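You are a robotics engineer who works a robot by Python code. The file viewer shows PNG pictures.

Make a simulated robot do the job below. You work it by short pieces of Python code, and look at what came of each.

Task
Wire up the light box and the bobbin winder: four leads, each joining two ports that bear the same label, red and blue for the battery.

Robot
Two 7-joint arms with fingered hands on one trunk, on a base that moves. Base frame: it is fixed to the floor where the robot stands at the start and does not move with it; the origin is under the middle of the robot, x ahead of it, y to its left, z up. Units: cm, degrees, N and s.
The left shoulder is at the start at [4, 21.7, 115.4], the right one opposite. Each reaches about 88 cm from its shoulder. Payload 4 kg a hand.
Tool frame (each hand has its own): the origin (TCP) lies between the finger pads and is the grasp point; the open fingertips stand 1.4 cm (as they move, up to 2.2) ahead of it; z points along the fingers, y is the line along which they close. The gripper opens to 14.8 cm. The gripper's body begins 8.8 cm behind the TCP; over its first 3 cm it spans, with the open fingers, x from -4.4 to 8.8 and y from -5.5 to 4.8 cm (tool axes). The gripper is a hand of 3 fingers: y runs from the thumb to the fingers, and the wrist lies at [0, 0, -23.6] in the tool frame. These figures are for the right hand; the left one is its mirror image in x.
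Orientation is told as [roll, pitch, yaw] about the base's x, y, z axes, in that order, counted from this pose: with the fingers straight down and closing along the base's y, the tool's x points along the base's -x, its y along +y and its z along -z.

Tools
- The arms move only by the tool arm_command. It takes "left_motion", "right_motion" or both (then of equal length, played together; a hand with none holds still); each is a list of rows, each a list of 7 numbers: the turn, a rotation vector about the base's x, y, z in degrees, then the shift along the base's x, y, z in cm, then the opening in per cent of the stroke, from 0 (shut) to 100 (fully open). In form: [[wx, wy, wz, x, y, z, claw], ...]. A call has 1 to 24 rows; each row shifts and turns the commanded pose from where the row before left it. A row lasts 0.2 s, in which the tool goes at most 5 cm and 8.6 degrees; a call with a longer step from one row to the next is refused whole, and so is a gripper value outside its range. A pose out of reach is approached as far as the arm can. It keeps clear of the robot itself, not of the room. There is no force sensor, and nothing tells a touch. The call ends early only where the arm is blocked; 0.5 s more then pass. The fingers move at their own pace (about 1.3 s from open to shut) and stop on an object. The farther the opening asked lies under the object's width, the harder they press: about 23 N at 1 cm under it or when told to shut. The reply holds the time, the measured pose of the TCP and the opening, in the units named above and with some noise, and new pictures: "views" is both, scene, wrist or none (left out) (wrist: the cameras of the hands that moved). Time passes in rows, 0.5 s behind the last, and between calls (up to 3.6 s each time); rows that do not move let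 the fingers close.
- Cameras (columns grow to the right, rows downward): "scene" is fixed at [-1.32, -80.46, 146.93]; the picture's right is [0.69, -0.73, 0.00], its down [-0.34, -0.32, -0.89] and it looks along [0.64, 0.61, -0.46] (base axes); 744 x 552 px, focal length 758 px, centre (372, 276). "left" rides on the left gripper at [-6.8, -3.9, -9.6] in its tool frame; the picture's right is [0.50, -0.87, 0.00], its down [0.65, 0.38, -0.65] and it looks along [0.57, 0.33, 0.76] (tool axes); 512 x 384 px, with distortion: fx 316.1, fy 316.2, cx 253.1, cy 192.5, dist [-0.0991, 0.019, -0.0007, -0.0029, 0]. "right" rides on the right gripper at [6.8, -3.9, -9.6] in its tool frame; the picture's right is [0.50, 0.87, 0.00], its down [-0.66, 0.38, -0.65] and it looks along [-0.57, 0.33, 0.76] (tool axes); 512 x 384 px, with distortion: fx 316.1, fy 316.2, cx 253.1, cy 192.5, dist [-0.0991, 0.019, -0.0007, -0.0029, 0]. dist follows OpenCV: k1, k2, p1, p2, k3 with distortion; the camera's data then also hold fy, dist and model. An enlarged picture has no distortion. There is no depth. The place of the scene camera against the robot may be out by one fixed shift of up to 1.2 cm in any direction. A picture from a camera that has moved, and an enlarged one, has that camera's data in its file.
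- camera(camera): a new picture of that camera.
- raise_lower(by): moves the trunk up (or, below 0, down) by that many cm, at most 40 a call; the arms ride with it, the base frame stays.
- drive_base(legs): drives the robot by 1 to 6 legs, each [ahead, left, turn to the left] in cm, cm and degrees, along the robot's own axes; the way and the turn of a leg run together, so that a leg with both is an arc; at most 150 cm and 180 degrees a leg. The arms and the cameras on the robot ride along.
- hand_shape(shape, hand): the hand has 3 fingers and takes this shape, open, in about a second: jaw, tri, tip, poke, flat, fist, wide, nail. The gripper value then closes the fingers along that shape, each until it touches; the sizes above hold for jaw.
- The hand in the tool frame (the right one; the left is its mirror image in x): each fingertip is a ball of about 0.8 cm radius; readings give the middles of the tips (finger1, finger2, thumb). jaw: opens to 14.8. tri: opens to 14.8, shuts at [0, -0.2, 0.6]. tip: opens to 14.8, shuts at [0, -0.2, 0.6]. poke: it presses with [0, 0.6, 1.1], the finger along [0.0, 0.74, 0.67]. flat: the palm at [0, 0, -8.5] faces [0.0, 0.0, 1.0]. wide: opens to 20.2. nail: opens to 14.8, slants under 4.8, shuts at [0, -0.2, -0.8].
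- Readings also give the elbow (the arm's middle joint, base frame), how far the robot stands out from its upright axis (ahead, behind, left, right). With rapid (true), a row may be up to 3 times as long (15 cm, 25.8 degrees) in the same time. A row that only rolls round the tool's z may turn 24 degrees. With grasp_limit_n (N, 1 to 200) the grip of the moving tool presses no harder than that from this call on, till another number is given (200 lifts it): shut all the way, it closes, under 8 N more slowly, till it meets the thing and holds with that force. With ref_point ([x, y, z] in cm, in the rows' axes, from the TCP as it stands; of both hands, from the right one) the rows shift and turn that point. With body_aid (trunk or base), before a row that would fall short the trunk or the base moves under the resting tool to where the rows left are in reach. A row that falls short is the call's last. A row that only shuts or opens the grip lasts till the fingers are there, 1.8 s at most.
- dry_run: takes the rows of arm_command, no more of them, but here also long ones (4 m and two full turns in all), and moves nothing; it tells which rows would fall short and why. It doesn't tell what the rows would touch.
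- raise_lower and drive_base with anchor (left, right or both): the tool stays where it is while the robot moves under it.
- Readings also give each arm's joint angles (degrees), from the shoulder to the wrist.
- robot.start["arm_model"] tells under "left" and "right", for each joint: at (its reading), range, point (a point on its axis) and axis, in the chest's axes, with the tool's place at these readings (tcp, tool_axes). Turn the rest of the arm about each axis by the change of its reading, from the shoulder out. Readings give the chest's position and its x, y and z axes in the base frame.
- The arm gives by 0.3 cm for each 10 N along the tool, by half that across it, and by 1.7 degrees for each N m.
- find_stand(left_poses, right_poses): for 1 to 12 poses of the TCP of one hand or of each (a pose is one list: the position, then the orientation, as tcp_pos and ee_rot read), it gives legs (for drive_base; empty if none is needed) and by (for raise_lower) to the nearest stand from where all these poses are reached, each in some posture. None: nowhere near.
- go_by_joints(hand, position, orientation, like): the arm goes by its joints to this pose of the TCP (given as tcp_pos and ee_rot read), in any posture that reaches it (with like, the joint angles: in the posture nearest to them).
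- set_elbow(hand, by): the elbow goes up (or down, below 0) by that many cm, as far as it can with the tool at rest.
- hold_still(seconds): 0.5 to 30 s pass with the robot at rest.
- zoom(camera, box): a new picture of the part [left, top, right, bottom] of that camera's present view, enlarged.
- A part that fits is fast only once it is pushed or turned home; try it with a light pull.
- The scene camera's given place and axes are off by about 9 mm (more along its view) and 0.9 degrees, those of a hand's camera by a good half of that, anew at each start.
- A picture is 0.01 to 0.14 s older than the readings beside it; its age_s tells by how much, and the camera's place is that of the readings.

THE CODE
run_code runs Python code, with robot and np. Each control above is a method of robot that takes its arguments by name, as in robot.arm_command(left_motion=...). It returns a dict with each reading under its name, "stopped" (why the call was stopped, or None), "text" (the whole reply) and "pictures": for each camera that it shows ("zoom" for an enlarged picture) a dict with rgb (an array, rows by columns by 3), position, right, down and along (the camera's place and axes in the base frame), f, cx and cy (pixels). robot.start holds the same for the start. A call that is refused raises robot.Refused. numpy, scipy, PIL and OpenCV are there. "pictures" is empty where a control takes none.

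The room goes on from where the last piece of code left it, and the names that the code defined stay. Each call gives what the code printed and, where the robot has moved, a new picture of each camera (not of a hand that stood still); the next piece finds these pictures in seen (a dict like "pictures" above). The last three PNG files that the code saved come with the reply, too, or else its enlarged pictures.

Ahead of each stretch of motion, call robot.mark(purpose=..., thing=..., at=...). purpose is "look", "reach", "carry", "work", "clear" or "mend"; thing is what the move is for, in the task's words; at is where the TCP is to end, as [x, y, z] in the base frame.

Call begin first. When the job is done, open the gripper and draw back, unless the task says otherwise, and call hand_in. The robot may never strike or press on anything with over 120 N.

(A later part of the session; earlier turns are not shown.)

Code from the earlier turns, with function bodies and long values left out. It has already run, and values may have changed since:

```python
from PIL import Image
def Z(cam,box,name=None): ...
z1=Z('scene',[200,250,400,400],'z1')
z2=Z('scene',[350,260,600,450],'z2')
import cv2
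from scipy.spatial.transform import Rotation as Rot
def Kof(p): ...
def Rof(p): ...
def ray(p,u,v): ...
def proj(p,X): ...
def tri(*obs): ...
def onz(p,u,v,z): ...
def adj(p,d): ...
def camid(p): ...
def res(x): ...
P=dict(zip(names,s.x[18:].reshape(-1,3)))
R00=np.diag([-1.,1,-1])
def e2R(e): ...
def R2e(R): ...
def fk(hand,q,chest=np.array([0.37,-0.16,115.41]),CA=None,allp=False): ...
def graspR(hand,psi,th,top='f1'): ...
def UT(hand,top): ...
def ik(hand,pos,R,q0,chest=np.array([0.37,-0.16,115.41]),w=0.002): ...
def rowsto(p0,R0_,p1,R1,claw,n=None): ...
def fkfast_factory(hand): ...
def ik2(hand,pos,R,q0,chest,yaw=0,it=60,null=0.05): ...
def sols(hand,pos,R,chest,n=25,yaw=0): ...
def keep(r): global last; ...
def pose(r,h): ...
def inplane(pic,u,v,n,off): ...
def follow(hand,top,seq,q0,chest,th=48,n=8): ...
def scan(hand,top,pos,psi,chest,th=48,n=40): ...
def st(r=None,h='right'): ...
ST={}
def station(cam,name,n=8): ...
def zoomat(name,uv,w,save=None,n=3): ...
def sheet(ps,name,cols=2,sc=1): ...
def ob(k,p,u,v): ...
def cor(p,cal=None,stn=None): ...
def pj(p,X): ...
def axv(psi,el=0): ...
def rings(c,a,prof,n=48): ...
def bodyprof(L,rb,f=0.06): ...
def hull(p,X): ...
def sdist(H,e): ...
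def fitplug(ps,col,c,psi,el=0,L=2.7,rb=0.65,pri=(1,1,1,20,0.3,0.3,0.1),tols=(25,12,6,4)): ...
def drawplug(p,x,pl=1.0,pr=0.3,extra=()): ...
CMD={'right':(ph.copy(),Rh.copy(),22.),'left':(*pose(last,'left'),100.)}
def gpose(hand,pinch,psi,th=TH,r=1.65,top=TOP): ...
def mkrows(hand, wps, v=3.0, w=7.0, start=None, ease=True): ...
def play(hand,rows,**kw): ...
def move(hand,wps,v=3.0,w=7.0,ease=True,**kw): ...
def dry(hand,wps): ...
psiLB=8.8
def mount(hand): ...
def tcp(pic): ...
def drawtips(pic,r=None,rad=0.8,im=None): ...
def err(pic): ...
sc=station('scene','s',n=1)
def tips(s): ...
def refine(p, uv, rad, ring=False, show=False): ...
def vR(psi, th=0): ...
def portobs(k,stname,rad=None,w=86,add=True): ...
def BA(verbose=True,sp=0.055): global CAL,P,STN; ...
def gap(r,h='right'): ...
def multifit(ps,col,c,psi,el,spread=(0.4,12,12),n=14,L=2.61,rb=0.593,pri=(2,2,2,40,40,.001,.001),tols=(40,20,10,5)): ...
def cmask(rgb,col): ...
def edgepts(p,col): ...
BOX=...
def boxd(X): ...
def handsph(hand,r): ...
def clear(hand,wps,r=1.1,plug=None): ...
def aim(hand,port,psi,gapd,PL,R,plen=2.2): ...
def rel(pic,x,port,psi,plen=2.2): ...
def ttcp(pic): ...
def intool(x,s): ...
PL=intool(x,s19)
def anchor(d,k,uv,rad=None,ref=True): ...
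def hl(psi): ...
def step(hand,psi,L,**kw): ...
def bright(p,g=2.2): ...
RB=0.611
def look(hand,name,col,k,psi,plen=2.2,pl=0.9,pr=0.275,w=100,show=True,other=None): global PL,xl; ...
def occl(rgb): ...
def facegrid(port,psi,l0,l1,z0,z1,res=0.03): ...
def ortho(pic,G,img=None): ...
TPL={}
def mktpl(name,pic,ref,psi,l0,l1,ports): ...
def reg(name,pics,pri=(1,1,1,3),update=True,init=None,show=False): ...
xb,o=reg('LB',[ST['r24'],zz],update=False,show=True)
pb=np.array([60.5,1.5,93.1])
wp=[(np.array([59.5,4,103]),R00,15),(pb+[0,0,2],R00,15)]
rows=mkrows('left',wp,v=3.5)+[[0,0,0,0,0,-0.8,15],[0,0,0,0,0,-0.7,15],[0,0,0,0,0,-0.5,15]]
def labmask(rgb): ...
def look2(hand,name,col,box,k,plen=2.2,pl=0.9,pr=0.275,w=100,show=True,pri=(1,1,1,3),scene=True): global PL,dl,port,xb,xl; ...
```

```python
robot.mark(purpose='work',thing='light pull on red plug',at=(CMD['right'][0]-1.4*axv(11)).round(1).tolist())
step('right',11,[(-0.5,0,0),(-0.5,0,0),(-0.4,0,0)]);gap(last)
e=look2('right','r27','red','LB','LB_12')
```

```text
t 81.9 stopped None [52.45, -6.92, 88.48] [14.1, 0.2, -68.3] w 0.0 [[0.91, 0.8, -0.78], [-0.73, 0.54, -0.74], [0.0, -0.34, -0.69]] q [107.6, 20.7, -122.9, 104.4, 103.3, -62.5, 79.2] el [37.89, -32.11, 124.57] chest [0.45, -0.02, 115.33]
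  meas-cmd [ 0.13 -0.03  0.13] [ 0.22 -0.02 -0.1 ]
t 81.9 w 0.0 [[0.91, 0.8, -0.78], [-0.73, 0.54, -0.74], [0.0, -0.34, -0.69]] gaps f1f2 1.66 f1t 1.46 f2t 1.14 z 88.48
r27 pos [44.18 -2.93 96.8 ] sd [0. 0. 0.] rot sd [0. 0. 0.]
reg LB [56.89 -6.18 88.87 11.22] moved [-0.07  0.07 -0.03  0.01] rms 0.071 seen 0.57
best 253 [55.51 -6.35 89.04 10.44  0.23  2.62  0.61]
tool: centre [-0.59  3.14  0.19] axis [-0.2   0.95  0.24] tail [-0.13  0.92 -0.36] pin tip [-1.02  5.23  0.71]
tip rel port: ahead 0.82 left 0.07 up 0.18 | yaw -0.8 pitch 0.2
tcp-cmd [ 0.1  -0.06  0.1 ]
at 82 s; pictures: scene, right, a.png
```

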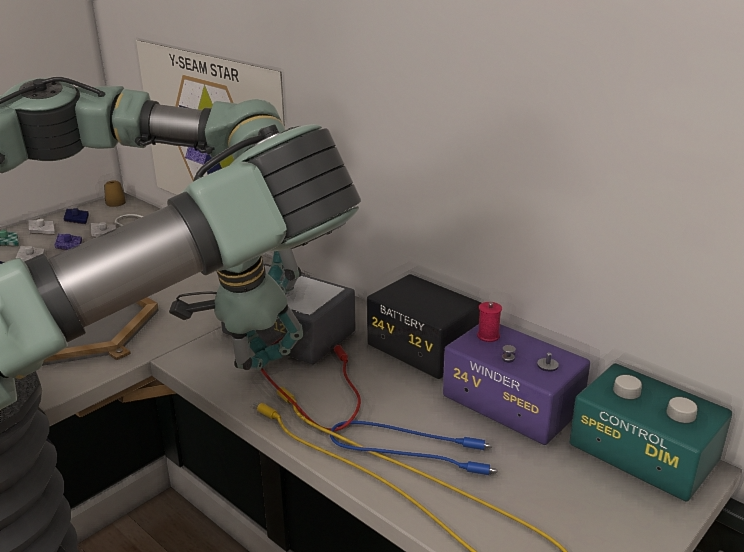

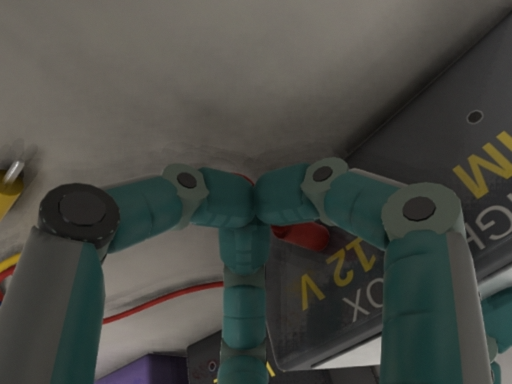

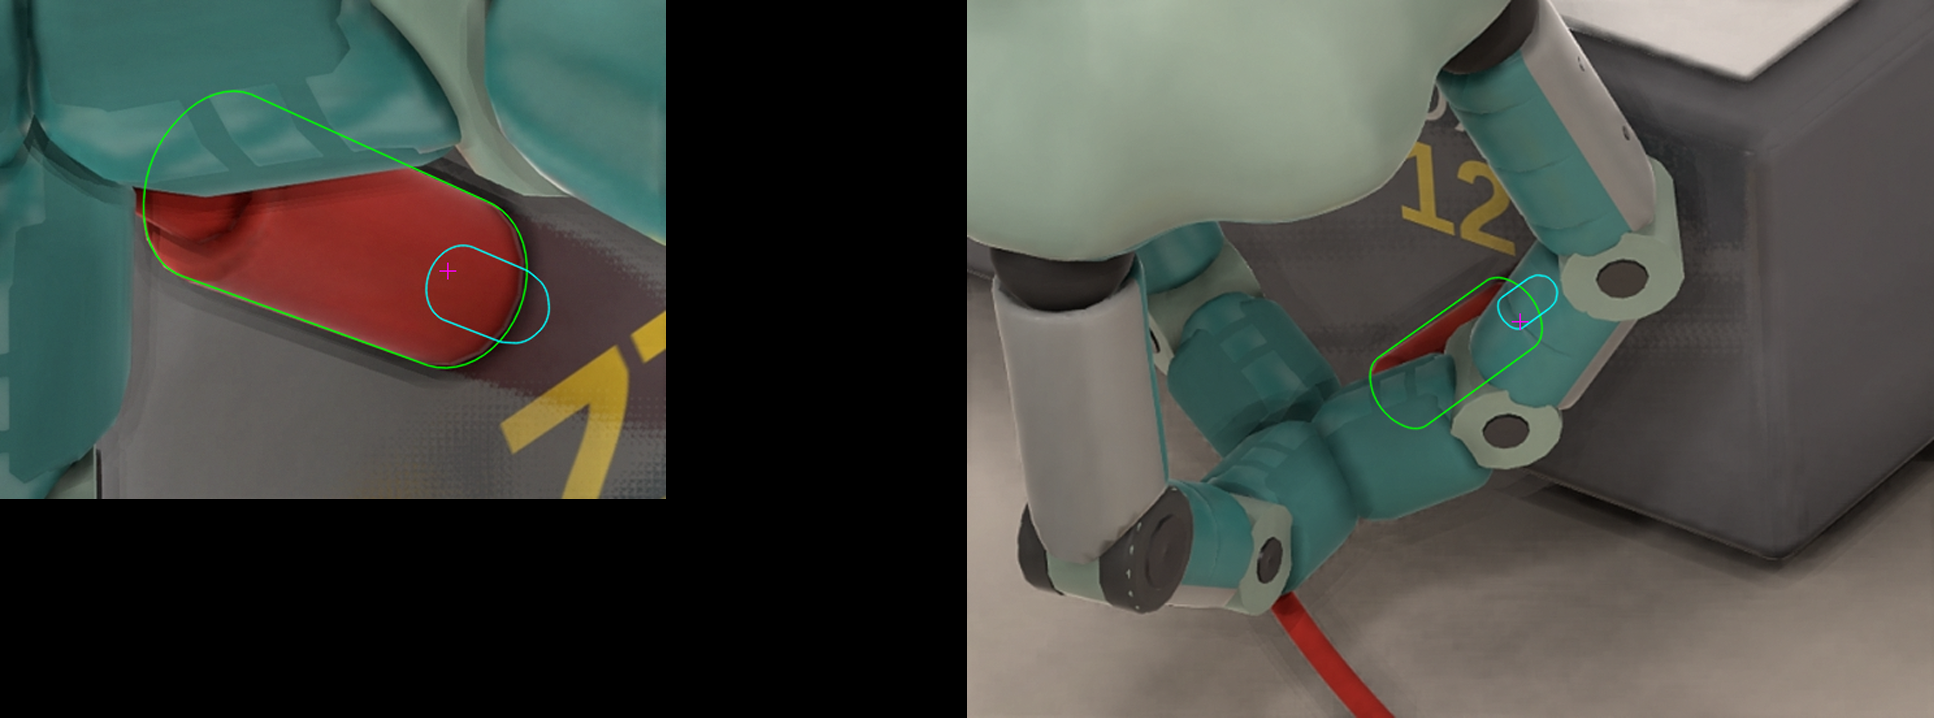

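```python
zb=86.57
e1=zoomat('s',(320,400),150,n=3)
xA=multifit([e1],'red',onz(cor(sc),340,354,zb),85,0,spread=(0.3,15,0),n=6,L=2.62,rb=0.61,pri=(1,1,.001,30,.01,.001,.001),tols=(25,12,6))
Image.fromarray(drawplug(bright(e1,1.4),xA,.9,.275)).resize((1488,1104),Image.BICUBIC).save('a.png')
BOX['LB']=(xb[:2]-0.13*axv(11)[:2],xb[3]+0.6,-4.4,12.4,11.0,93.6);print(BOX['LB'])
```

```text
best 115 [ 62.04 -12.09  86.83  66.6    0.     2.62   0.61]
(array([56.76, -6.2 ]), np.float64(11.816207359098954), -4.4, 12.4, 11.0, 93.6)
at 82 s; pictures: a.png
```

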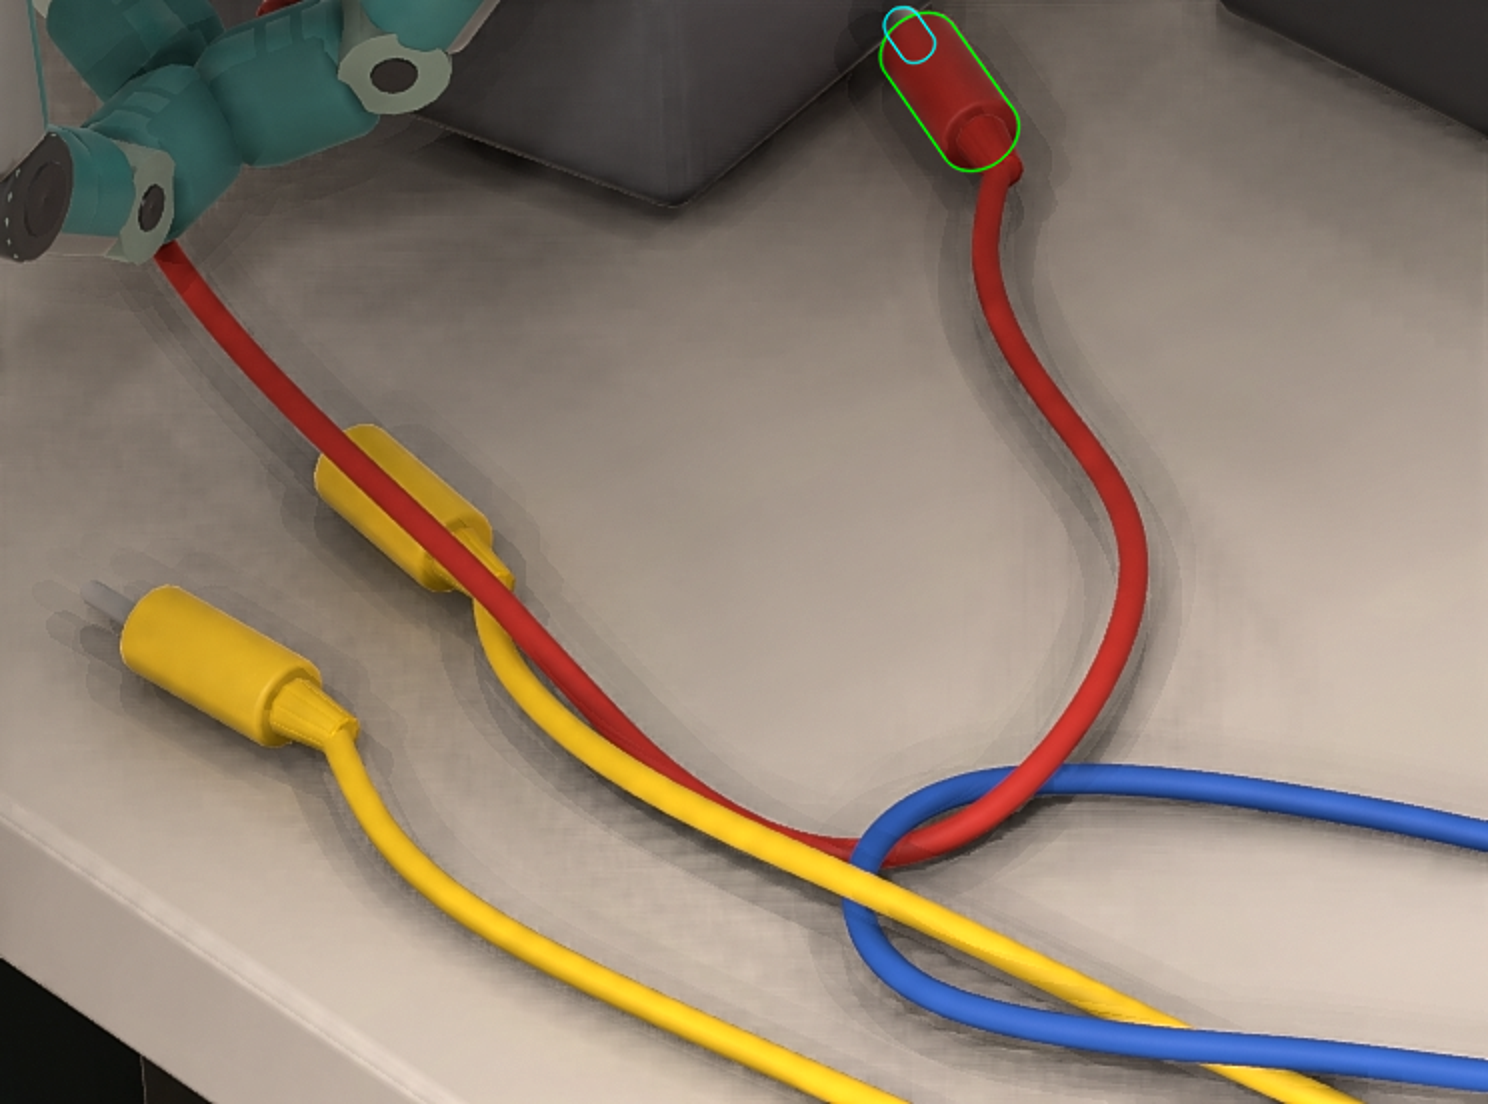

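```python
def tablefit(ps,col,c,psi,n=6,rb=None,tols=(25,12,6)):
    import io,contextlib
    rs=np.random.RandomState(0);best=None;C=[cor(p) for p in ps];E=[edgepts(p,col) for p in ps]
    for i in range(n):
        k=0 if i==0 else 1
        with contextlib.redirect_stdout(io.StringIO()):
            try:x=fitplug(ps,col,np.r_[np.array(c[:2])+k*rs.normal(size=2)*.3,zb],psi+k*rs.normal()*12,0,2.62,rb or RB,(1,1,.001,40,.01,.001,.001),tols)
            except Exception: continue
        X=rings(x[:3],axv(x[3],x[4]),bodyprof(x[5],x[6]))
        sc_=sum(np.exp(-(sdist(hull(p,X),e)/1.5)**2/2).sum() for p,e in zip(C,E) if len(e))
        if best is None or sc_>best[0]:best=(sc_,x)
    print('table fit %.0f'%best[0],best[1][:4]);return best[1]
xA=tablefit([e1],'red',xA[:2],67)
def pickpose(x,head,z,a=0.6): return np.r_[(x[:3]-(1.31+a)*axv(x[3])-0.68*axv(head))[:2],z]
def both(lrows,rrows,**kw):
    n=max(len(lrows),len(rrows))
    lrows=lrows+[[0]*6+[lrows[-1][6]]]*(n-len(lrows));rrows=rrows+[[0]*6+[rrows[-1][6]]]*(n-len(rrows))
    for i in range(0,n,24):
        r=keep(robot.arm_command(left_motion=lrows[i:i+24],right_motion=rrows[i:i+24],**kw))
        for h,rows in(('left',lrows),('right',rrows)):
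            p,R,c=CMD[h]
            for x_ in rows[i:i+24]: p=p+x_[3:6];R=Rot.from_rotvec(np.radians(x_[:3])).as_matrix()@R;c=x_[6]
            CMD[h]=(p,R,c) if not r['stopped'] else (*pose(r,h),c)
        if r['stopped']: print('STOPPED',r['stopped']);break
    st(r,'left');st(r,'right');return r
for head in(85,90,95,100):
    pk=pickpose(xA,head,85.8);S=handsph('right',2.0);X=pk+S[:,:3]@vR(head).T
    print(head,pk,{k:round(float((d-S[:,3]).min()),2) for k,d in boxd(X).items() if (d-S[:,3]).min()<3})
```

```text
table fit 114 [ 62.31 -11.8   86.57  66.62]
85 [ 61.5  -14.23  85.8 ] {'LB': -0.2, 'B': -0.37}
90 [ 61.55 -14.23  85.8 ] {'LB': 0.23, 'B': 0.09}
95 [ 61.61 -14.23  85.8 ] {'LB': 0.65, 'B': 0.47}
100 [ 61.67 -14.22  85.8 ] {'LB': 0.43, 'B': 0.88}
at 82 s; pictures: none, as the robot has not moved
```

```python
pk=pickpose(xA,94,85.8,a=1.05);Rv=vR(94);print(pk)
robot.mark(purpose='clear',thing='red lead plug in light box',at=[52,-7.5,93])
p0,R0_,_=CMD['right'];pl0=CMD['left'][0]
rr=[[0,0,0,0,0,0,16],[0,0,0,0,0,0,16]]+mkrows('right',[(p0+[-0.5,0,3],R0_,16)],v=1.5,start=(p0,R0_,16),ease=False)
wp=[(np.array([54.5,-11.5,96]),vR(55,6),16),(pk+[0,0,9],Rv,16),(pk+[0,0,3],Rv,16)]
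ll=mkrows('left',[(pl0+[0,0,3],R00,15),(np.array([56,12,104]),R00,15)],v=3)
both(ll[:len(rr)],rr)
robot.mark(purpose='reach',thing='red lead second plug',at=pk.round(1).tolist())
clear('right',wp,r=2.0)
both(ll[len(rr):],mkrows('right',wp,v=3,w=7.5))
s=station('right','r28',n=1);err(s)
d1=zoomat('r28',pj(cor(s),xA[:3]-axv(67)),150,n=2)
x=tablefit([d1],'red',xA[:2],xA[3])
e1=zoomat('s',(300,350),124,n=3)
sheet([drawplug(bright(d1,1.4),x,.9,.275),bright(e1,1.4)],'a',sc=1.3)
```

```text
[ 61.42 -14.64  85.8 ]
t 83.6 stopped None [57.21, 8.9, 101.61] [-0.2, -0.1, 0.0] w 2.23 [[-1.65, 0.99, -0.85], [1.64, 0.91, -0.83], [0.02, -1.9, -0.75]] q [106.5, 18.0, -101.0, 74.9, -107.7, 107.1, -68.9] el [38.25, 30.15, 125.24] chest [0.6, -0.0, 115.6]
t 83.6 stopped None [51.86, -6.99, 91.34] [13.9, 0.2, -68.2] w 2.37 [[1.62, 0.97, -0.79], [-1.76, 0.98, -0.84], [-0.04, -1.95, -0.8]] q [111.1, 21.4, -122.1, 106.6, 107.1, -64.1, 79.2] el [37.11, -32.68, 127.01] chest [0.6, -0.0, 115.6]
{'LB': (0.71, 8, 0.12), 'B': (0.13, 10, 1.0)}
t 87.4 stopped None [56.08, 11.97, 103.86] [-0.2, 0.0, 0.0] w 2.23 [[-1.65, 0.99, -0.85], [1.64, 0.91, -0.83], [0.02, -1.9, -0.75]] q [109.7, 22.8, -101.4, 79.4, -106.8, 109.1, -70.3] el [37.03, 32.99, 127.06] chest [0.64, 0.01, 115.6]
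t 87.4 stopped None [61.52, -14.63, 88.72] [0.1, 0.2, 3.9] w 2.37 [[1.62, 0.97, -0.79], [-1.76, 0.98, -0.84], [-0.04, -1.95, -0.8]] q [93.7, 20.5, -104.0, 65.9, 127.3, -95.4, -20.9] el [39.13, -31.77, 117.16] chest [0.64, 0.01, 115.6]
r28 pos [ 54.95 -19.07  98.45] sd [0. 0. 0.] rot sd [0. 0. 0.]
tcp [ 61.43 -14.66  88.84] -cmd [ 0.01 -0.02  0.04] [ 0.18  0.2  -0.11]
table fit 135 [ 62.5  -11.85  86.57  66.55]
at 87 s; pictures: scene, right, left, a.png
```

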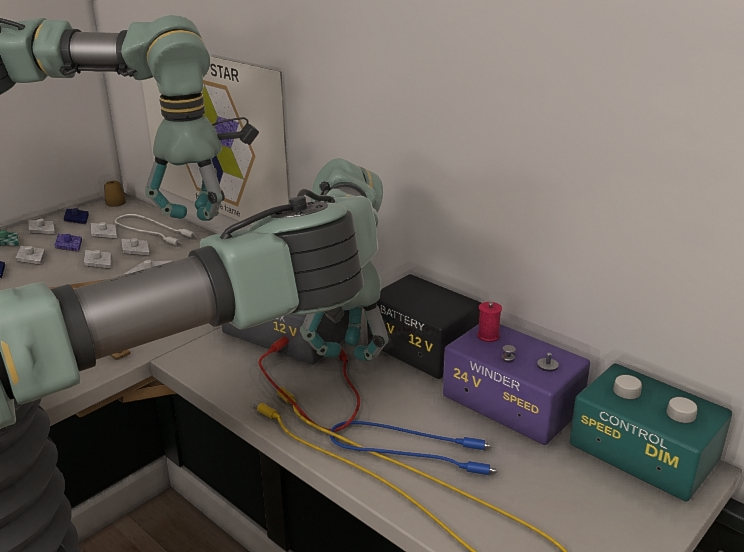

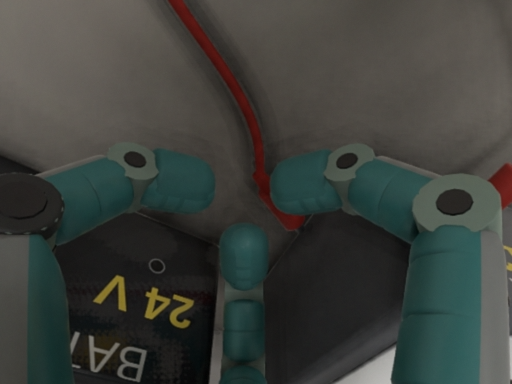

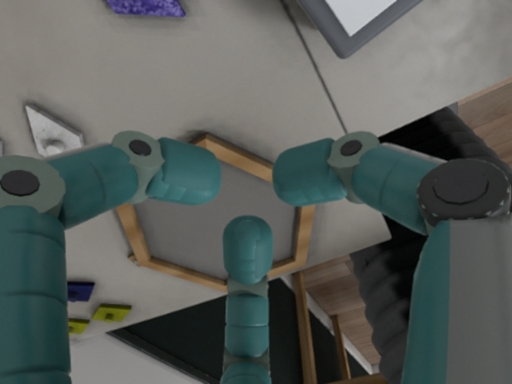

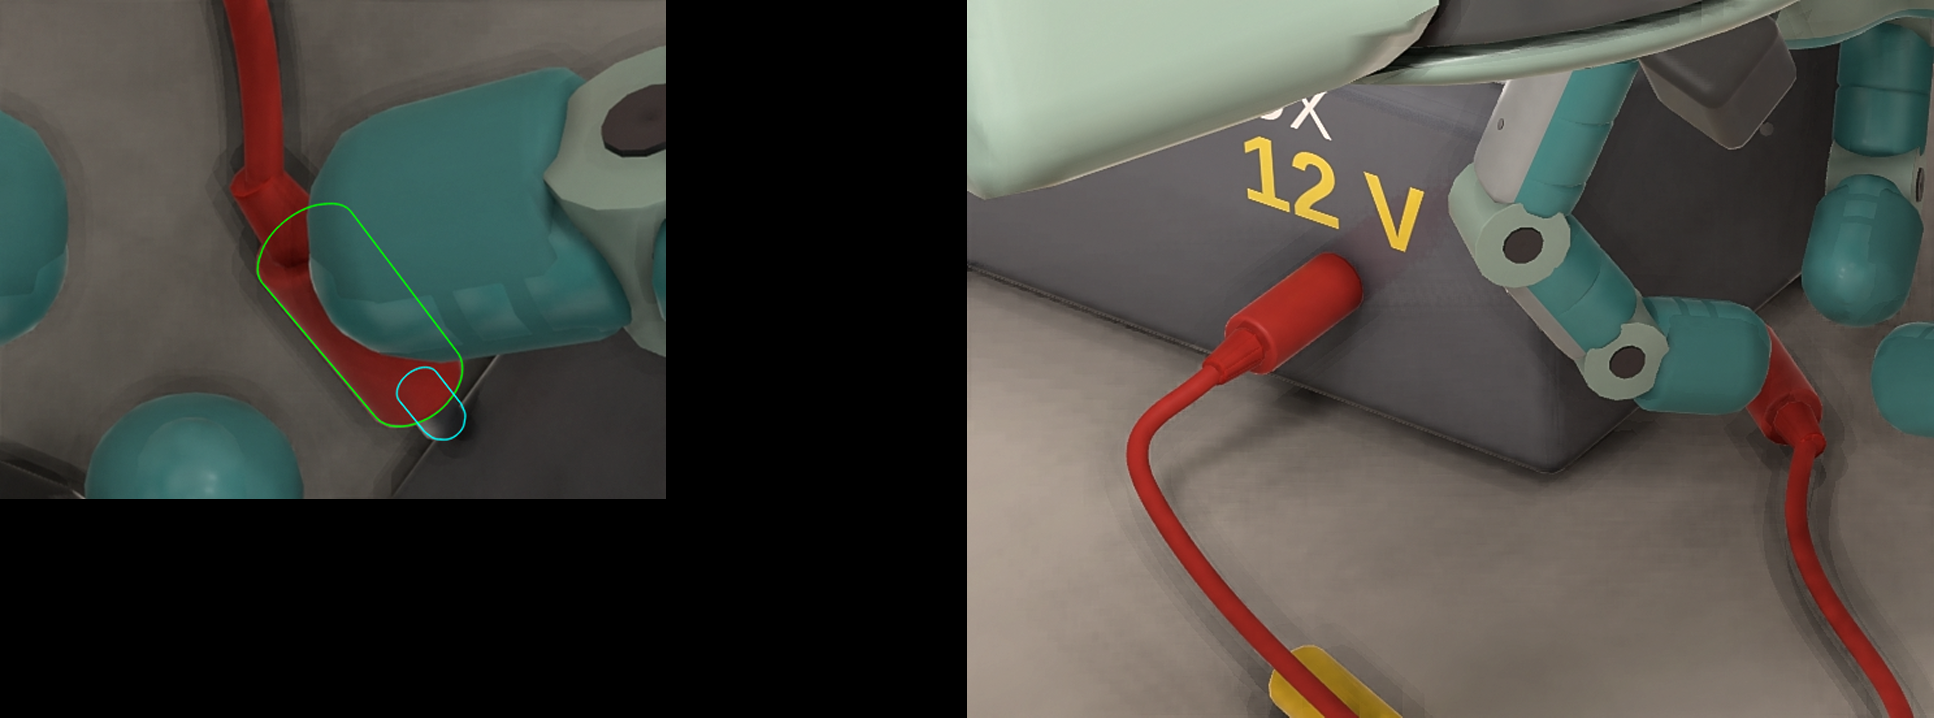

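```python
xA[:2]=[62.42,-11.83]
pk=pickpose(xA,94,85.75,a=1.0)
move('right',[(pk,Rv,16)],v=1.1)
s=station('right','r29',n=1);err(s);tips(s)
d1=zoomat('r29',(265,205),150,n=1)
x=tablefit([d1],'red',xA[:2],xA[3],n=2)
play('right',[[0,0,0,0,0,0,0],[0,0,0,0,0,0,0],[0,0,0,0,0,0,0],[0,0,0,0,0,0,0]],grasp_limit_n=5);gap(last)
d2=robot.zoom(camera='right',box=[190,149,340,261])['pictures']['zoom']
sheet([drawtips(d1,im=drawplug(bright(d1,1.4),x,.9,.275)),bright(d2,1.4)],'a',sc=1.5)
```

```text
t 88.9 stopped None [61.59, -14.54, 85.94] [0.1, 0.1, 3.9] w 2.42 [[1.62, 0.97, -0.79], [-1.76, 0.98, -0.84], [-0.04, -1.95, -0.8]] q [91.5, 19.7, -105.5, 64.4, 125.2, -91.7, -23.0] el [39.73, -31.3, 115.69] chest [0.49, -0.04, 115.48]
  meas-cmd [0.04 0.09 0.19] [ 0.09  0.11 -0.1 ]
r29 pos [ 55.01 -19.01  95.51] sd [0. 0. 0.] rot sd [0. 0. 0.]
tcp [ 61.52 -14.6   85.92] -cmd [-0.03  0.03  0.17] [ 0.26  0.08 -0.2 ]
tips [[59.84, -13.74, 86.72], [63.21, -13.51, 86.76], [61.69, -16.55, 86.71]] gap 3.40
table fit 118 [ 62.41 -11.88  86.57  63.76]
t 90.4 stopped None [61.67, -14.45, 86.16] [0.2, 0.1, 3.9] w 0.02 [[0.98, 0.6, -0.61], [-0.72, 0.37, -0.61], [0.06, -0.5, -0.67]] q [91.6, 19.7, -105.4, 64.3, 125.4, -91.8, -23.1] el [39.54, -31.03, 115.59] chest [0.5, 0.12, 115.57]
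  meas-cmd [0.12 0.18 0.41] [ 0.19  0.11 -0.1 ]
t 90.4 w 0.02 [[0.98, 0.6, -0.61], [-0.72, 0.37, -0.61], [0.06, -0.5, -0.67]] gaps f1f2 1.72 f1t 1.44 f2t 1.17 z 86.16
at 90 s; pictures: scene, right, a.png
```

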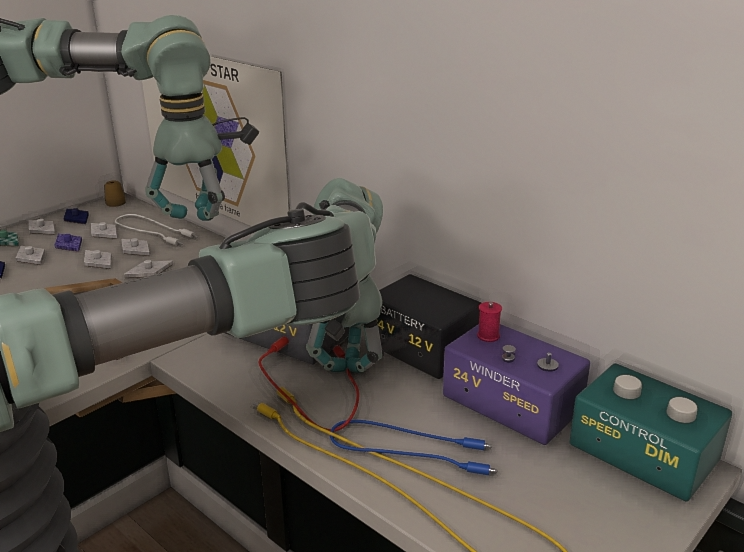

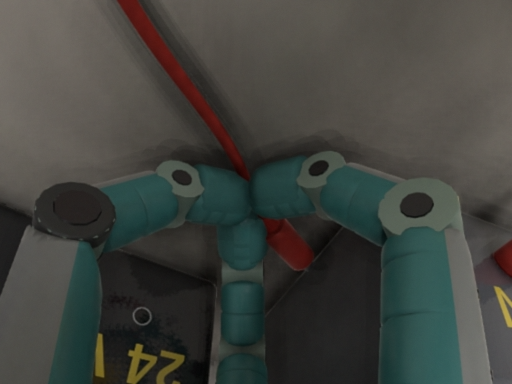

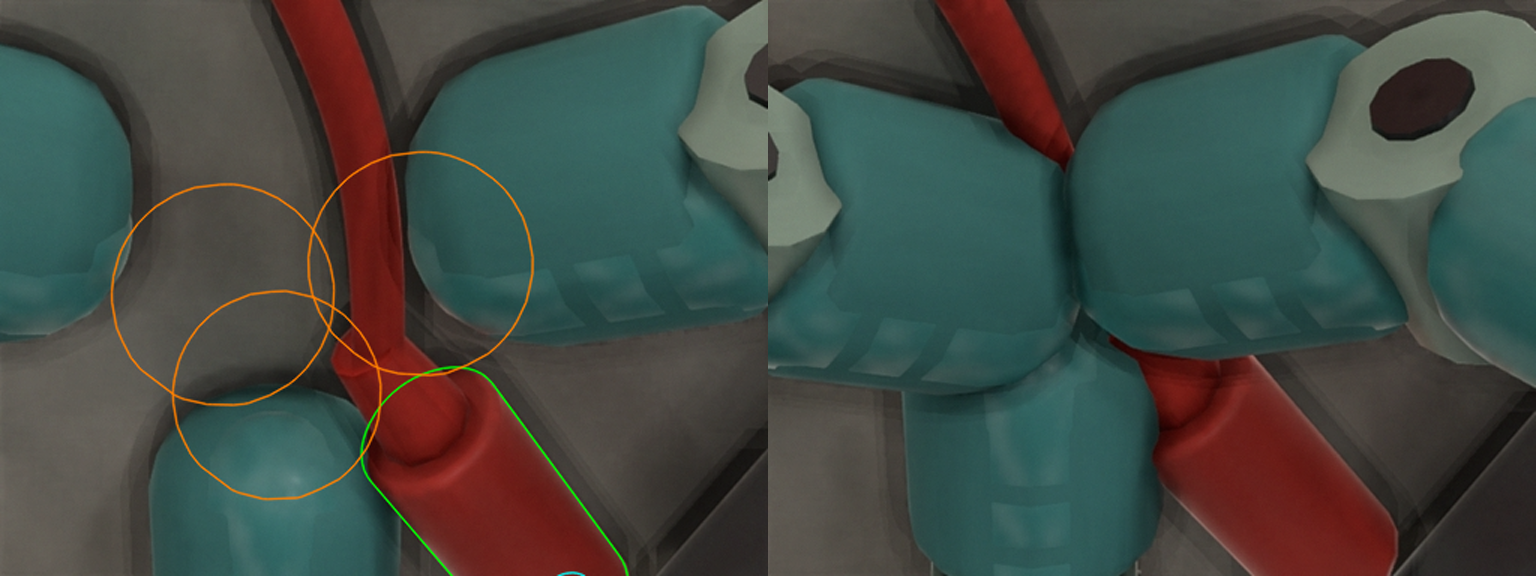

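```python
robot.mark(purpose='carry',thing='red lead second plug',at=[61,-22.8,88.3])
play('right',[[0,0,0,0,-0.1,.6,0],[0,0,0,-0.2,-0.5,.8,0],[0,0,0,-0.4,-1,.8,0],[0,0,0,-0.4,-1,.7,0]]);gap(last)
def ingrip(hand,name,col,guess=None,n=8):
    global PL,xl,dl
    s=station(hand,name,n=1);p,R=tcp(s);sg=1 if hand=='right' else -1
    g=guess or (np.array([-.6*sg,2.8,0.]),np.array([-.27*sg,.93,.24]))
    a=R@g[1];c=p+R@g[0];dl=zoomat(name,pj(cor(s),c+0.3*a),110,n=2)
    xl=multifit([dl],col,c,np.degrees(np.arctan2(a[1],a[0])),np.degrees(np.arcsin(a[2])),L=2.62,rb=RB,n=n,spread=(.3,10,8))
    PL=intool(xl,s);print('yaw in grip %.1f sag %.1f'%(np.degrees(np.arctan2(-PL[1][0],PL[1][1])),np.degrees(np.arcsin(PL[1][2]))))
    sheet([drawplug(bright(dl,1.5),xl,0.9,.275)],'a',cols=1,sc=1.5)
ingrip('right','r30','red')
```

```text
t 92.0 stopped None [60.66, -17.33, 88.62] [0.2, 0.2, 3.9] w 0.02 [[1.07, 0.52, -0.64], [-0.73, 0.27, -0.7], [0.06, -0.5, -0.67]] q [94.6, 24.6, -105.3, 70.3, 126.9, -94.0, -21.4] el [38.68, -34.19, 117.48] chest [0.63, 0.03, 115.47]
  meas-cmd [ 0.11 -0.1  -0.03] [ 0.19  0.21 -0.1 ]
t 92.0 w 0.02 [[1.07, 0.52, -0.64], [-0.73, 0.27, -0.7], [0.06, -0.5, -0.67]] gaps f1f2 1.82 f1t 1.44 f2t 1.10 z 88.62
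r30 pos [ 53.95 -21.65  98.22] sd [0. 0. 0.] rot sd [0. 0. 0.]
best 273 [ 61.13 -14.42  88.88  71.32  -5.02   2.62   0.61]
tool: centre [-0.88  2.79 -0.27] axis [-0.38  0.92  0.09] tail [ 0.    0.64 -0.48] pin tip [-1.72  4.81 -0.08]
yaw in grip 22.5 sag 5.1
at 92 s; pictures: scene, right, a.png
```

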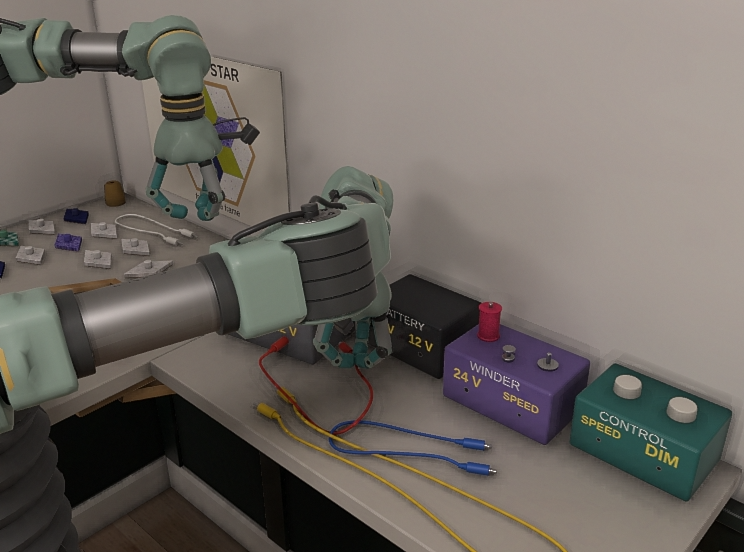

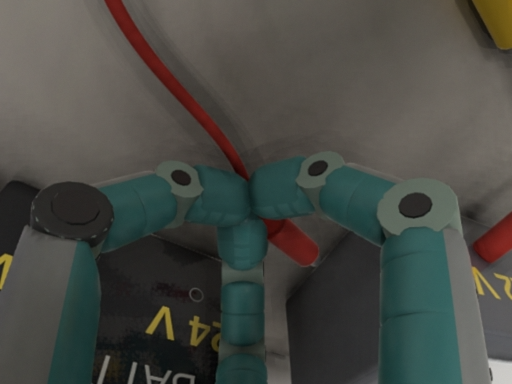

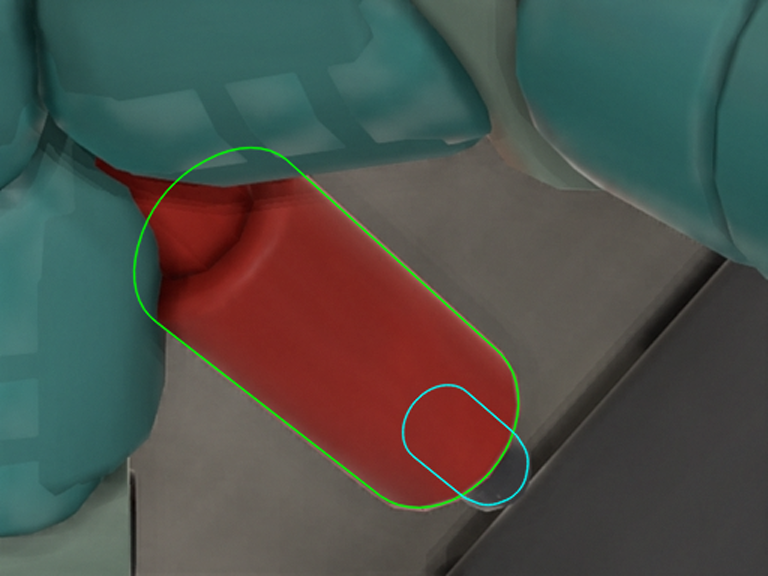

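```python
def facepsi(a,b):
    d=P[a]-P[b];return np.degrees(np.arctan2(-d[0],d[1]))
print({k:P[k] for k in('B_24','B_12','W_24','W_SP')},facepsi('B_24','B_12'),facepsi('W_24','W_SP'))
psiB=facepsi('B_24','B_12');psiW=facepsi('W_24','W_SP')
mktpl('B',z2,'B_12',psiB,-2.6,9.6,['B_12','B_24']);mktpl('W',z2,'W_24',psiW,-11,2.8,['W_24','W_SP'])
sheet([TPL['B']['rgb'],np.uint8(np.dstack([TPL['B']['m']]*3)*255),TPL['W']['rgb'],np.uint8(np.dstack([TPL['W']['m']]*3)*255)],'b',sc=2)
Ri=vR(psiB+19,9)
pi_=aim('right',P['B_12'],psiB,1.1,PL,Ri);print(pi_,Ri@PL[1])
wp=[(np.array([59.3,-20.5,89.2]),vR(65,3),0),(pi_+[-1,0.3,0.3],vR(30,8),0),(pi_,Ri,0)]
clear('right',wp,plug=PL);clear('right',wp+[(pi_+2*axv(psiB),Ri,0)]);dry('right',wp+[(pi_+2.8*axv(psiB),Ri,0)])
```

```text
{'B_24': array([ 67.08, -15.85,  88.95]), 'B_12': array([ 67.18, -22.84,  88.95]), 'W_24': array([ 64.89, -32.66,  88.95]), 'W_SP': array([ 65.17, -40.64,  88.89])} 0.8153550642396424 1.9995487354291208
[ 61.03 -22.84  88.11] [ 1.   -0.05  0.06]
{'B': (0.95, 10, 0.04), 'W': (0.86, 10, 1.0)}
{'B': (-0.34, 10, 1.0), 'W': (0.82, 10, 1.0)}
every row is in reach
right fingertips at the last pose, as now bent (base frame): [[63.9, -21.8, 88.9], [64.2, -23.4, 88.8], [63.3, -23.0, 88.7]]
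at 92 s; pictures: scene, b.png
```

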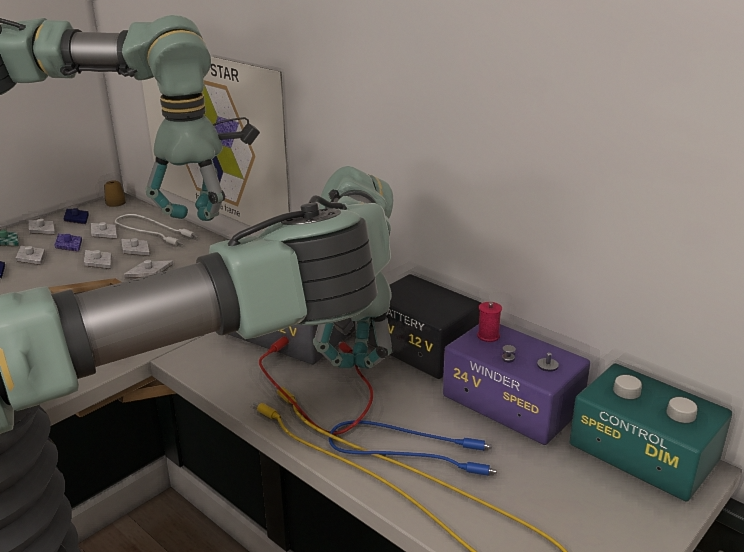

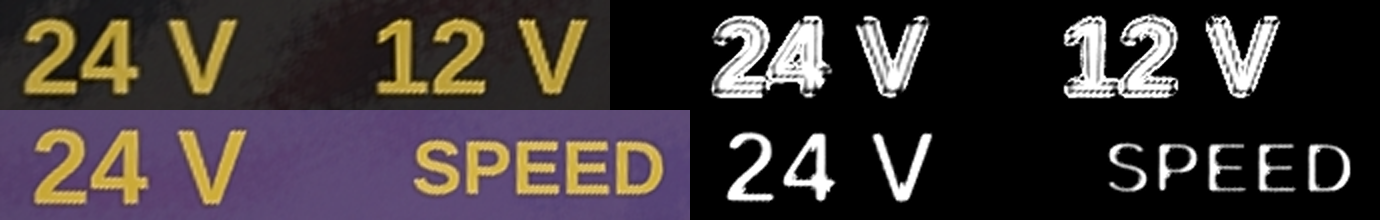

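```python
def labf(rgb):
    f=rgb.astype(np.float32);return f[...,0]-f[...,2]+0.3*(f[...,1]-f[...,2])
def mktpl(name,pic,ref,psi,l0,l1,ports):
    G=facegrid(P[ref],psi,l0,l1,0.85,2.85,0.04);rgb=ortho(pic,G);m=labf(rgb);m=(m-np.percentile(m,35))/(np.percentile(m,95)-np.percentile(m,35))
    h,l,u=hl(psi);loc=(G-P[ref])@np.c_[h,l,u]
    near=cv2.dilate((m>0.5).astype(np.uint8),np.ones((13,13),np.uint8))
    TPL[name]=dict(m=m.clip(0,1).astype(np.float32),loc=loc,near=near,ports={k:(P[k]-P[ref])@np.c_[h,l,u]*[0,1,1] for k in ports},pose=np.r_[P[ref],psi],rgb=rgb)
def reg(name,pics,pri=(1,1,1,3),update=True,init=None,show=False,quiet=False):
    T=TPL[name];x0=T['pose'].copy() if init is None else np.array(init,float);x=x0.copy()
    data=[]
    for p in pics:
        f=cv2.GaussianBlur(p['rgb'],(0,0),0.8).astype(np.float32)+3
        oc=((f[...,1]>f[...,0]*1.04)&(f[...,1]>f[...,2]*0.97)) if name!='C' else np.zeros(f.shape[:2],bool)
        oc=cv2.morphologyEx(oc.astype(np.uint8),cv2.MORPH_OPEN,np.ones((3,3),np.uint8))
        oc=cv2.dilate(cv2.morphologyEx(oc,cv2.MORPH_CLOSE,np.ones((15,15),np.uint8)),np.ones((7,7),np.uint8))
        data.append((cor(p),labf(p['rgb']),1-oc.astype(np.float32)))
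    def warp(x,q,img):
        W=T['loc']@np.array(hl(x[3]))+x[:3];uv=pj(q,W.reshape(-1,3)).reshape(*W.shape[:2],2).astype(np.float32)
        return cv2.remap(img,uv[...,0],uv[...,1],cv2.INTER_LINEAR)
    Wd=T['m'].shape[1]
    for sg in(7,4,2,1.5):
        Vs=[];Gs=[]
        for q,m,v in data:
            V=cv2.erode((warp(x,q,v)>0.99).astype(np.uint8),np.ones((3,3),np.uint8)).astype(np.float32)*(T['near'] if sg<5 else 1);w=warp(x,q,m);g=np.ones_like(w);o=np.zeros_like(w)
            for sl in(np.s_[:,:Wd//2],np.s_[:,Wd//2:]):
                k=V[sl]>0
                if (T['m'][sl][k]>.5).sum()<150: V[sl]=0;continue
                fr=(T['m'][sl][k]>.5).mean();lo=np.percentile(w[sl][k],100*(1-fr)*0.5);hi=np.percentile(w[sl][k],100*(1-fr*0.3))
                if hi-lo<12: V[sl]=0;continue
                g[sl]=1/(hi-lo);o[sl]=lo
            Vs.append(V);Gs.append((g,o))
        def f(dx):
            o=[(cv2.GaussianBlur((((warp(x+dx,q,m)-of)*g).clip(0,1)-T['m'])*V,(0,0),sg))[::2,::2].ravel() for (q,m,v),V,(g,of) in zip(data,Vs,Gs)]
            return np.concatenate(o+[(x+dx-x0)/np.array(pri)*0.15])
        dx=np.zeros(4)
        for it in range(8):
            r0=f(dx);J=np.array([(f(dx+e)-f(dx-e))/(2*np.abs(e).max()) for e in np.diag([.02,.02,.02,.2])]).T
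            s=-np.linalg.lstsq(J,r0,rcond=None)[0];dx+=s
            if np.abs(s/[1,1,1,10]).max()<0.002:break
        x=x+dx
    out={k:x[:3]+v@np.array(hl(x[3])) for k,v in T['ports'].items()}
    print('reg',name,x,'moved',x-T['pose'],'rms %.3f'%np.sqrt(np.mean(r0**2)),'seen %.2f'%np.mean([(V*T['m']).sum()/T['m'].sum() for V in Vs]))
    if show:
        q,m,v=data[0];Image.fromarray(cv2.resize((np.dstack([((warp(x,q,m)-Gs[0][1])*Gs[0][0]).clip(0,1),T['m'],0.3*Vs[0]])*255).astype(np.uint8),None,fx=3,fy=3)).save('b.png')
    if update:T['pose']=x
    return x,out
lbpose=TPL['LB']['pose'].copy()
mktpl('LB',z1,'LB_12',psiLB,-3,10.5,['LB_12','LB_DIM'])
for n in('r19','r22'): reg('LB',[ST[n]],update=False)
TPL['LB']['pose']=lbpose
mktpl('B',z2,'B_12',psiB,-2.6,9.6,['B_12','B_24']);mktpl('W',z2,'W_24',psiW,-11,2.8,['W_24','W_SP'])
move('right',wp,v=2.0,w=6.5);gap(last)
e=look2('right','r31','red','B','B_12',pri=(.3,.3,.3,.3))
```

```text
reg LB [56.19 -6.04 88.83  8.11] moved [ 0.12 -0.01 -0.11 -0.69] rms 0.026 seen 0.47
reg LB [56.21 -6.05 88.81  8.35] moved [ 0.15 -0.02 -0.13 -0.45] rms 0.041 seen 0.68
t 95.5 stopped None [60.99, -22.79, 88.06] [9.1, 0.2, -70.2] w 0.02 [[1.07, 0.52, -0.64], [-0.73, 0.27, -0.7], [0.06, -0.5, -0.67]] q [101.2, 33.9, -117.6, 80.9, 119.6, -73.4, 44.7] el [35.56, -39.9, 120.11] chest [0.59, -0.06, 115.27]
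  meas-cmd [-0.04  0.05 -0.05] [ 0.22 -0.03 -0.02]
t 95.5 w 0.02 [[1.07, 0.52, -0.64], [-0.73, 0.27, -0.7], [0.06, -0.5, -0.67]] gaps f1f2 1.82 f1t 1.44 f2t 1.10 z 88.06
r31 pos [ 53.68 -18.35  96.87] sd [0. 0. 0.] rot sd [0. 0. 0.]
reg B [ 67.31 -22.84  88.86   0.44] moved [ 0.13 -0.   -0.08 -0.38] rms 0.100 seen 0.59
best 304 [ 63.77 -22.71  88.79   1.46   8.28   2.62   0.61]
tool: centre [-0.73  2.7  -0.36] axis [-0.31  0.95  0.01] tail [-0.    0.49 -0.37] pin tip [-1.42  4.79 -0.34]
tip rel port: ahead -1.36 left 0.20 up 0.25 | yaw 1.0 pitch 8.3
tcp-cmd [ 0.03 -0.07 -0.1 ]
at 95 s; pictures: scene, right, a.png
```

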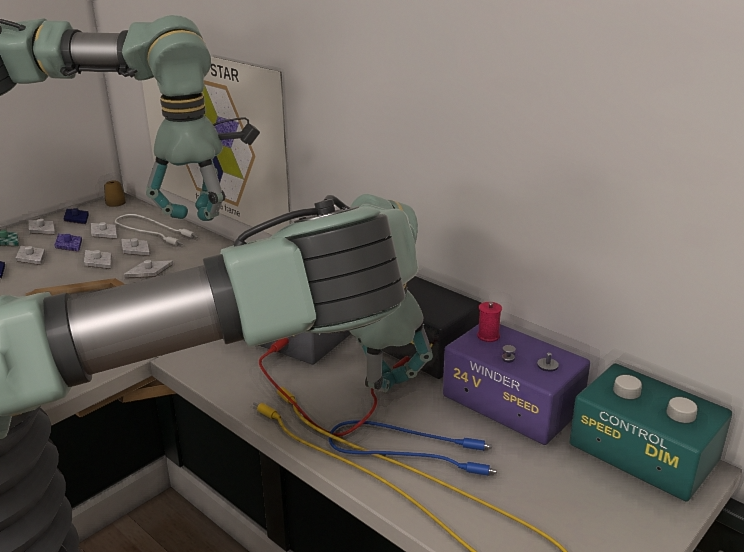

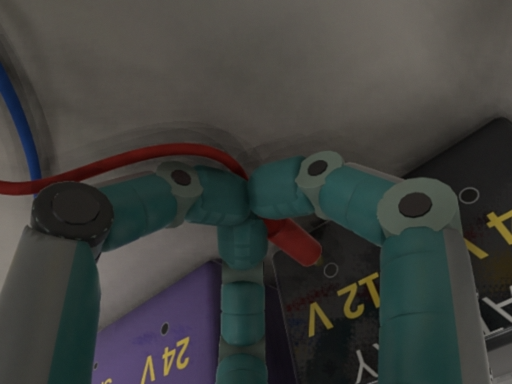

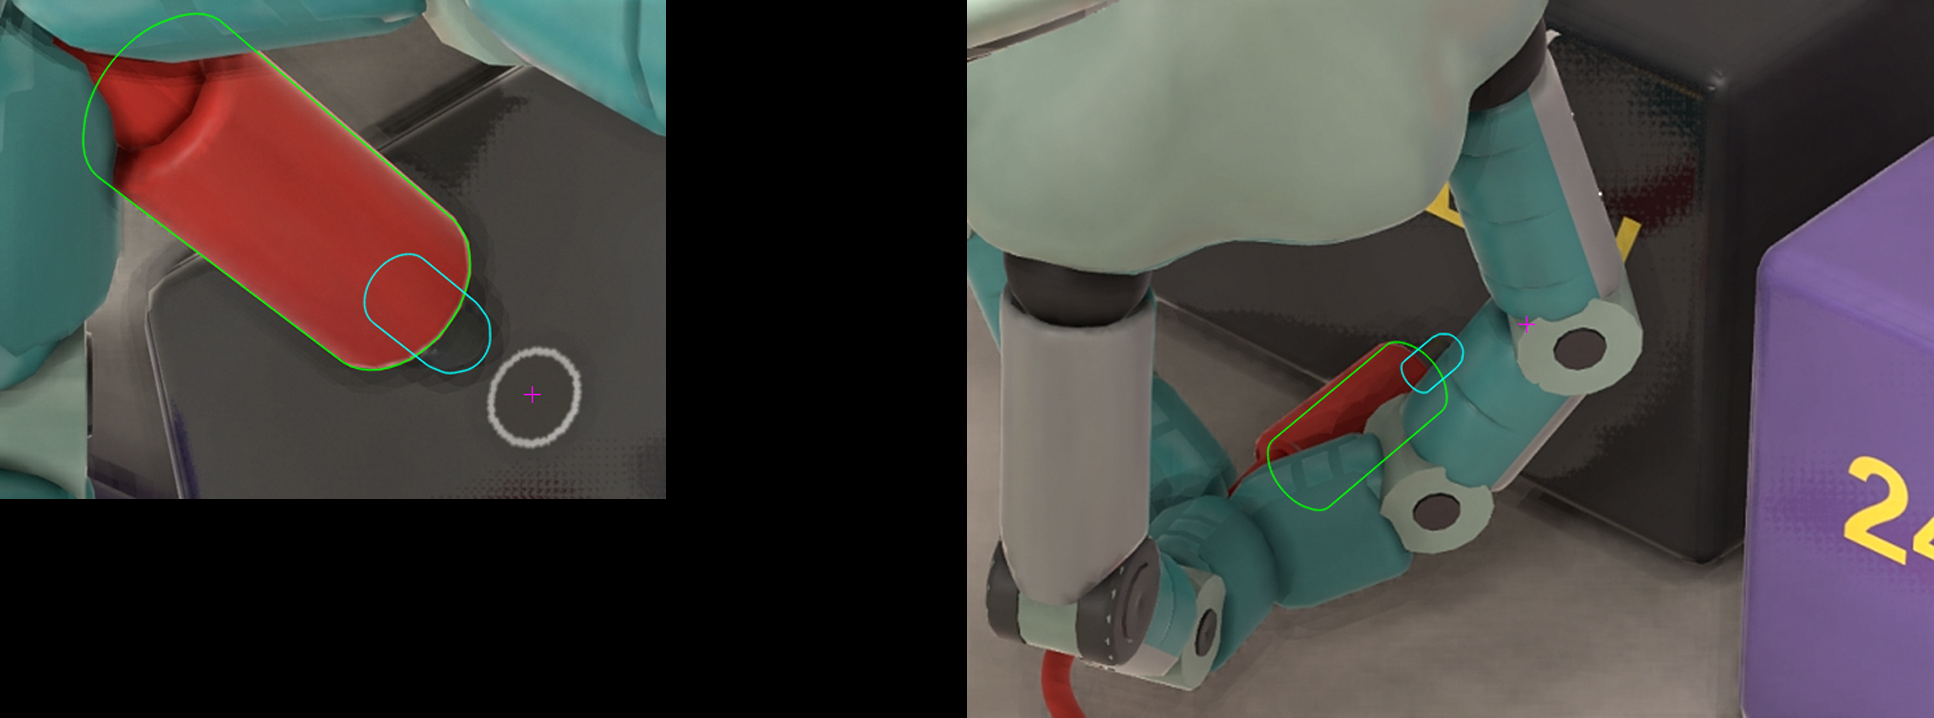

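```python
def refit(k,psi,col='red',plen=2.2,pl=.9,pr=.275,uv=None,usescene=True):
    global xl,PL
    q=cor(dl);sh=anchor(dl,k,pj(q,port) if uv is None else uv,rad=(0.29 if pr>.2 else .22)*dl['f']/np.linalg.norm(P[k]-q['position']))
    x1=fitplug([dl],col,xl[:3]+sh,xl[3],xl[4],L=2.62,rb=RB,pri=(2,2,2,40,40,.001,.001),tols=(10,5));e=rel(dl,x1,P[k],psi,plen);xl=x1
    es=zoomat('s',pj(cor(sc),P[k]-2*axv(psi)),100,n=3)
    if usescene:
        xl=fitplug([dl,es],col,x1[:3],x1[3],x1[4],L=2.62,rb=RB,pri=(2,2,2,40,40,.02,.03),tols=(15,8,5));e=rel(dl,xl,P[k],psi,plen)
    PL=intool(xl,dl);print('tcp-cmd',ttcp(dl)[0]-CMD[dl['cam']][0])
    sheet([drawplug(bright(dl,1.8),xl,pl,pr,[P[k]]),drawplug(bright(es,1.5),xl,pl,pr,[P[k]])],'a',sc=1.3)
    return e
e=refit('B_12',psiB)
```

```text
anchor [410.3 305.1] [-0.02 -0.04 -0.01]
plug [ 63.75 -22.75  88.78] psi 1.5 el 8.3 L 2.62 r 0.611 n [323] rms 0.57
tip rel port: ahead -1.25 left 0.16 up 0.16 | yaw 0.6 pitch 8.3
plug [ 63.57 -22.67  88.92] psi 0.7 el 7.0 L 2.62 r 0.601 n [323, 90] rms 0.54
tip rel port: ahead -1.42 left 0.22 up 0.24 | yaw -0.1 pitch 7.0
tool: centre [-0.59  2.59 -0.52] axis [-0.33  0.94  0.03] tail [ 0.17  0.38 -0.58] pin tip [-1.31  4.66 -0.45]
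tcp-cmd [ 0.01 -0.11 -0.11]
at 95 s; pictures: a.png
```

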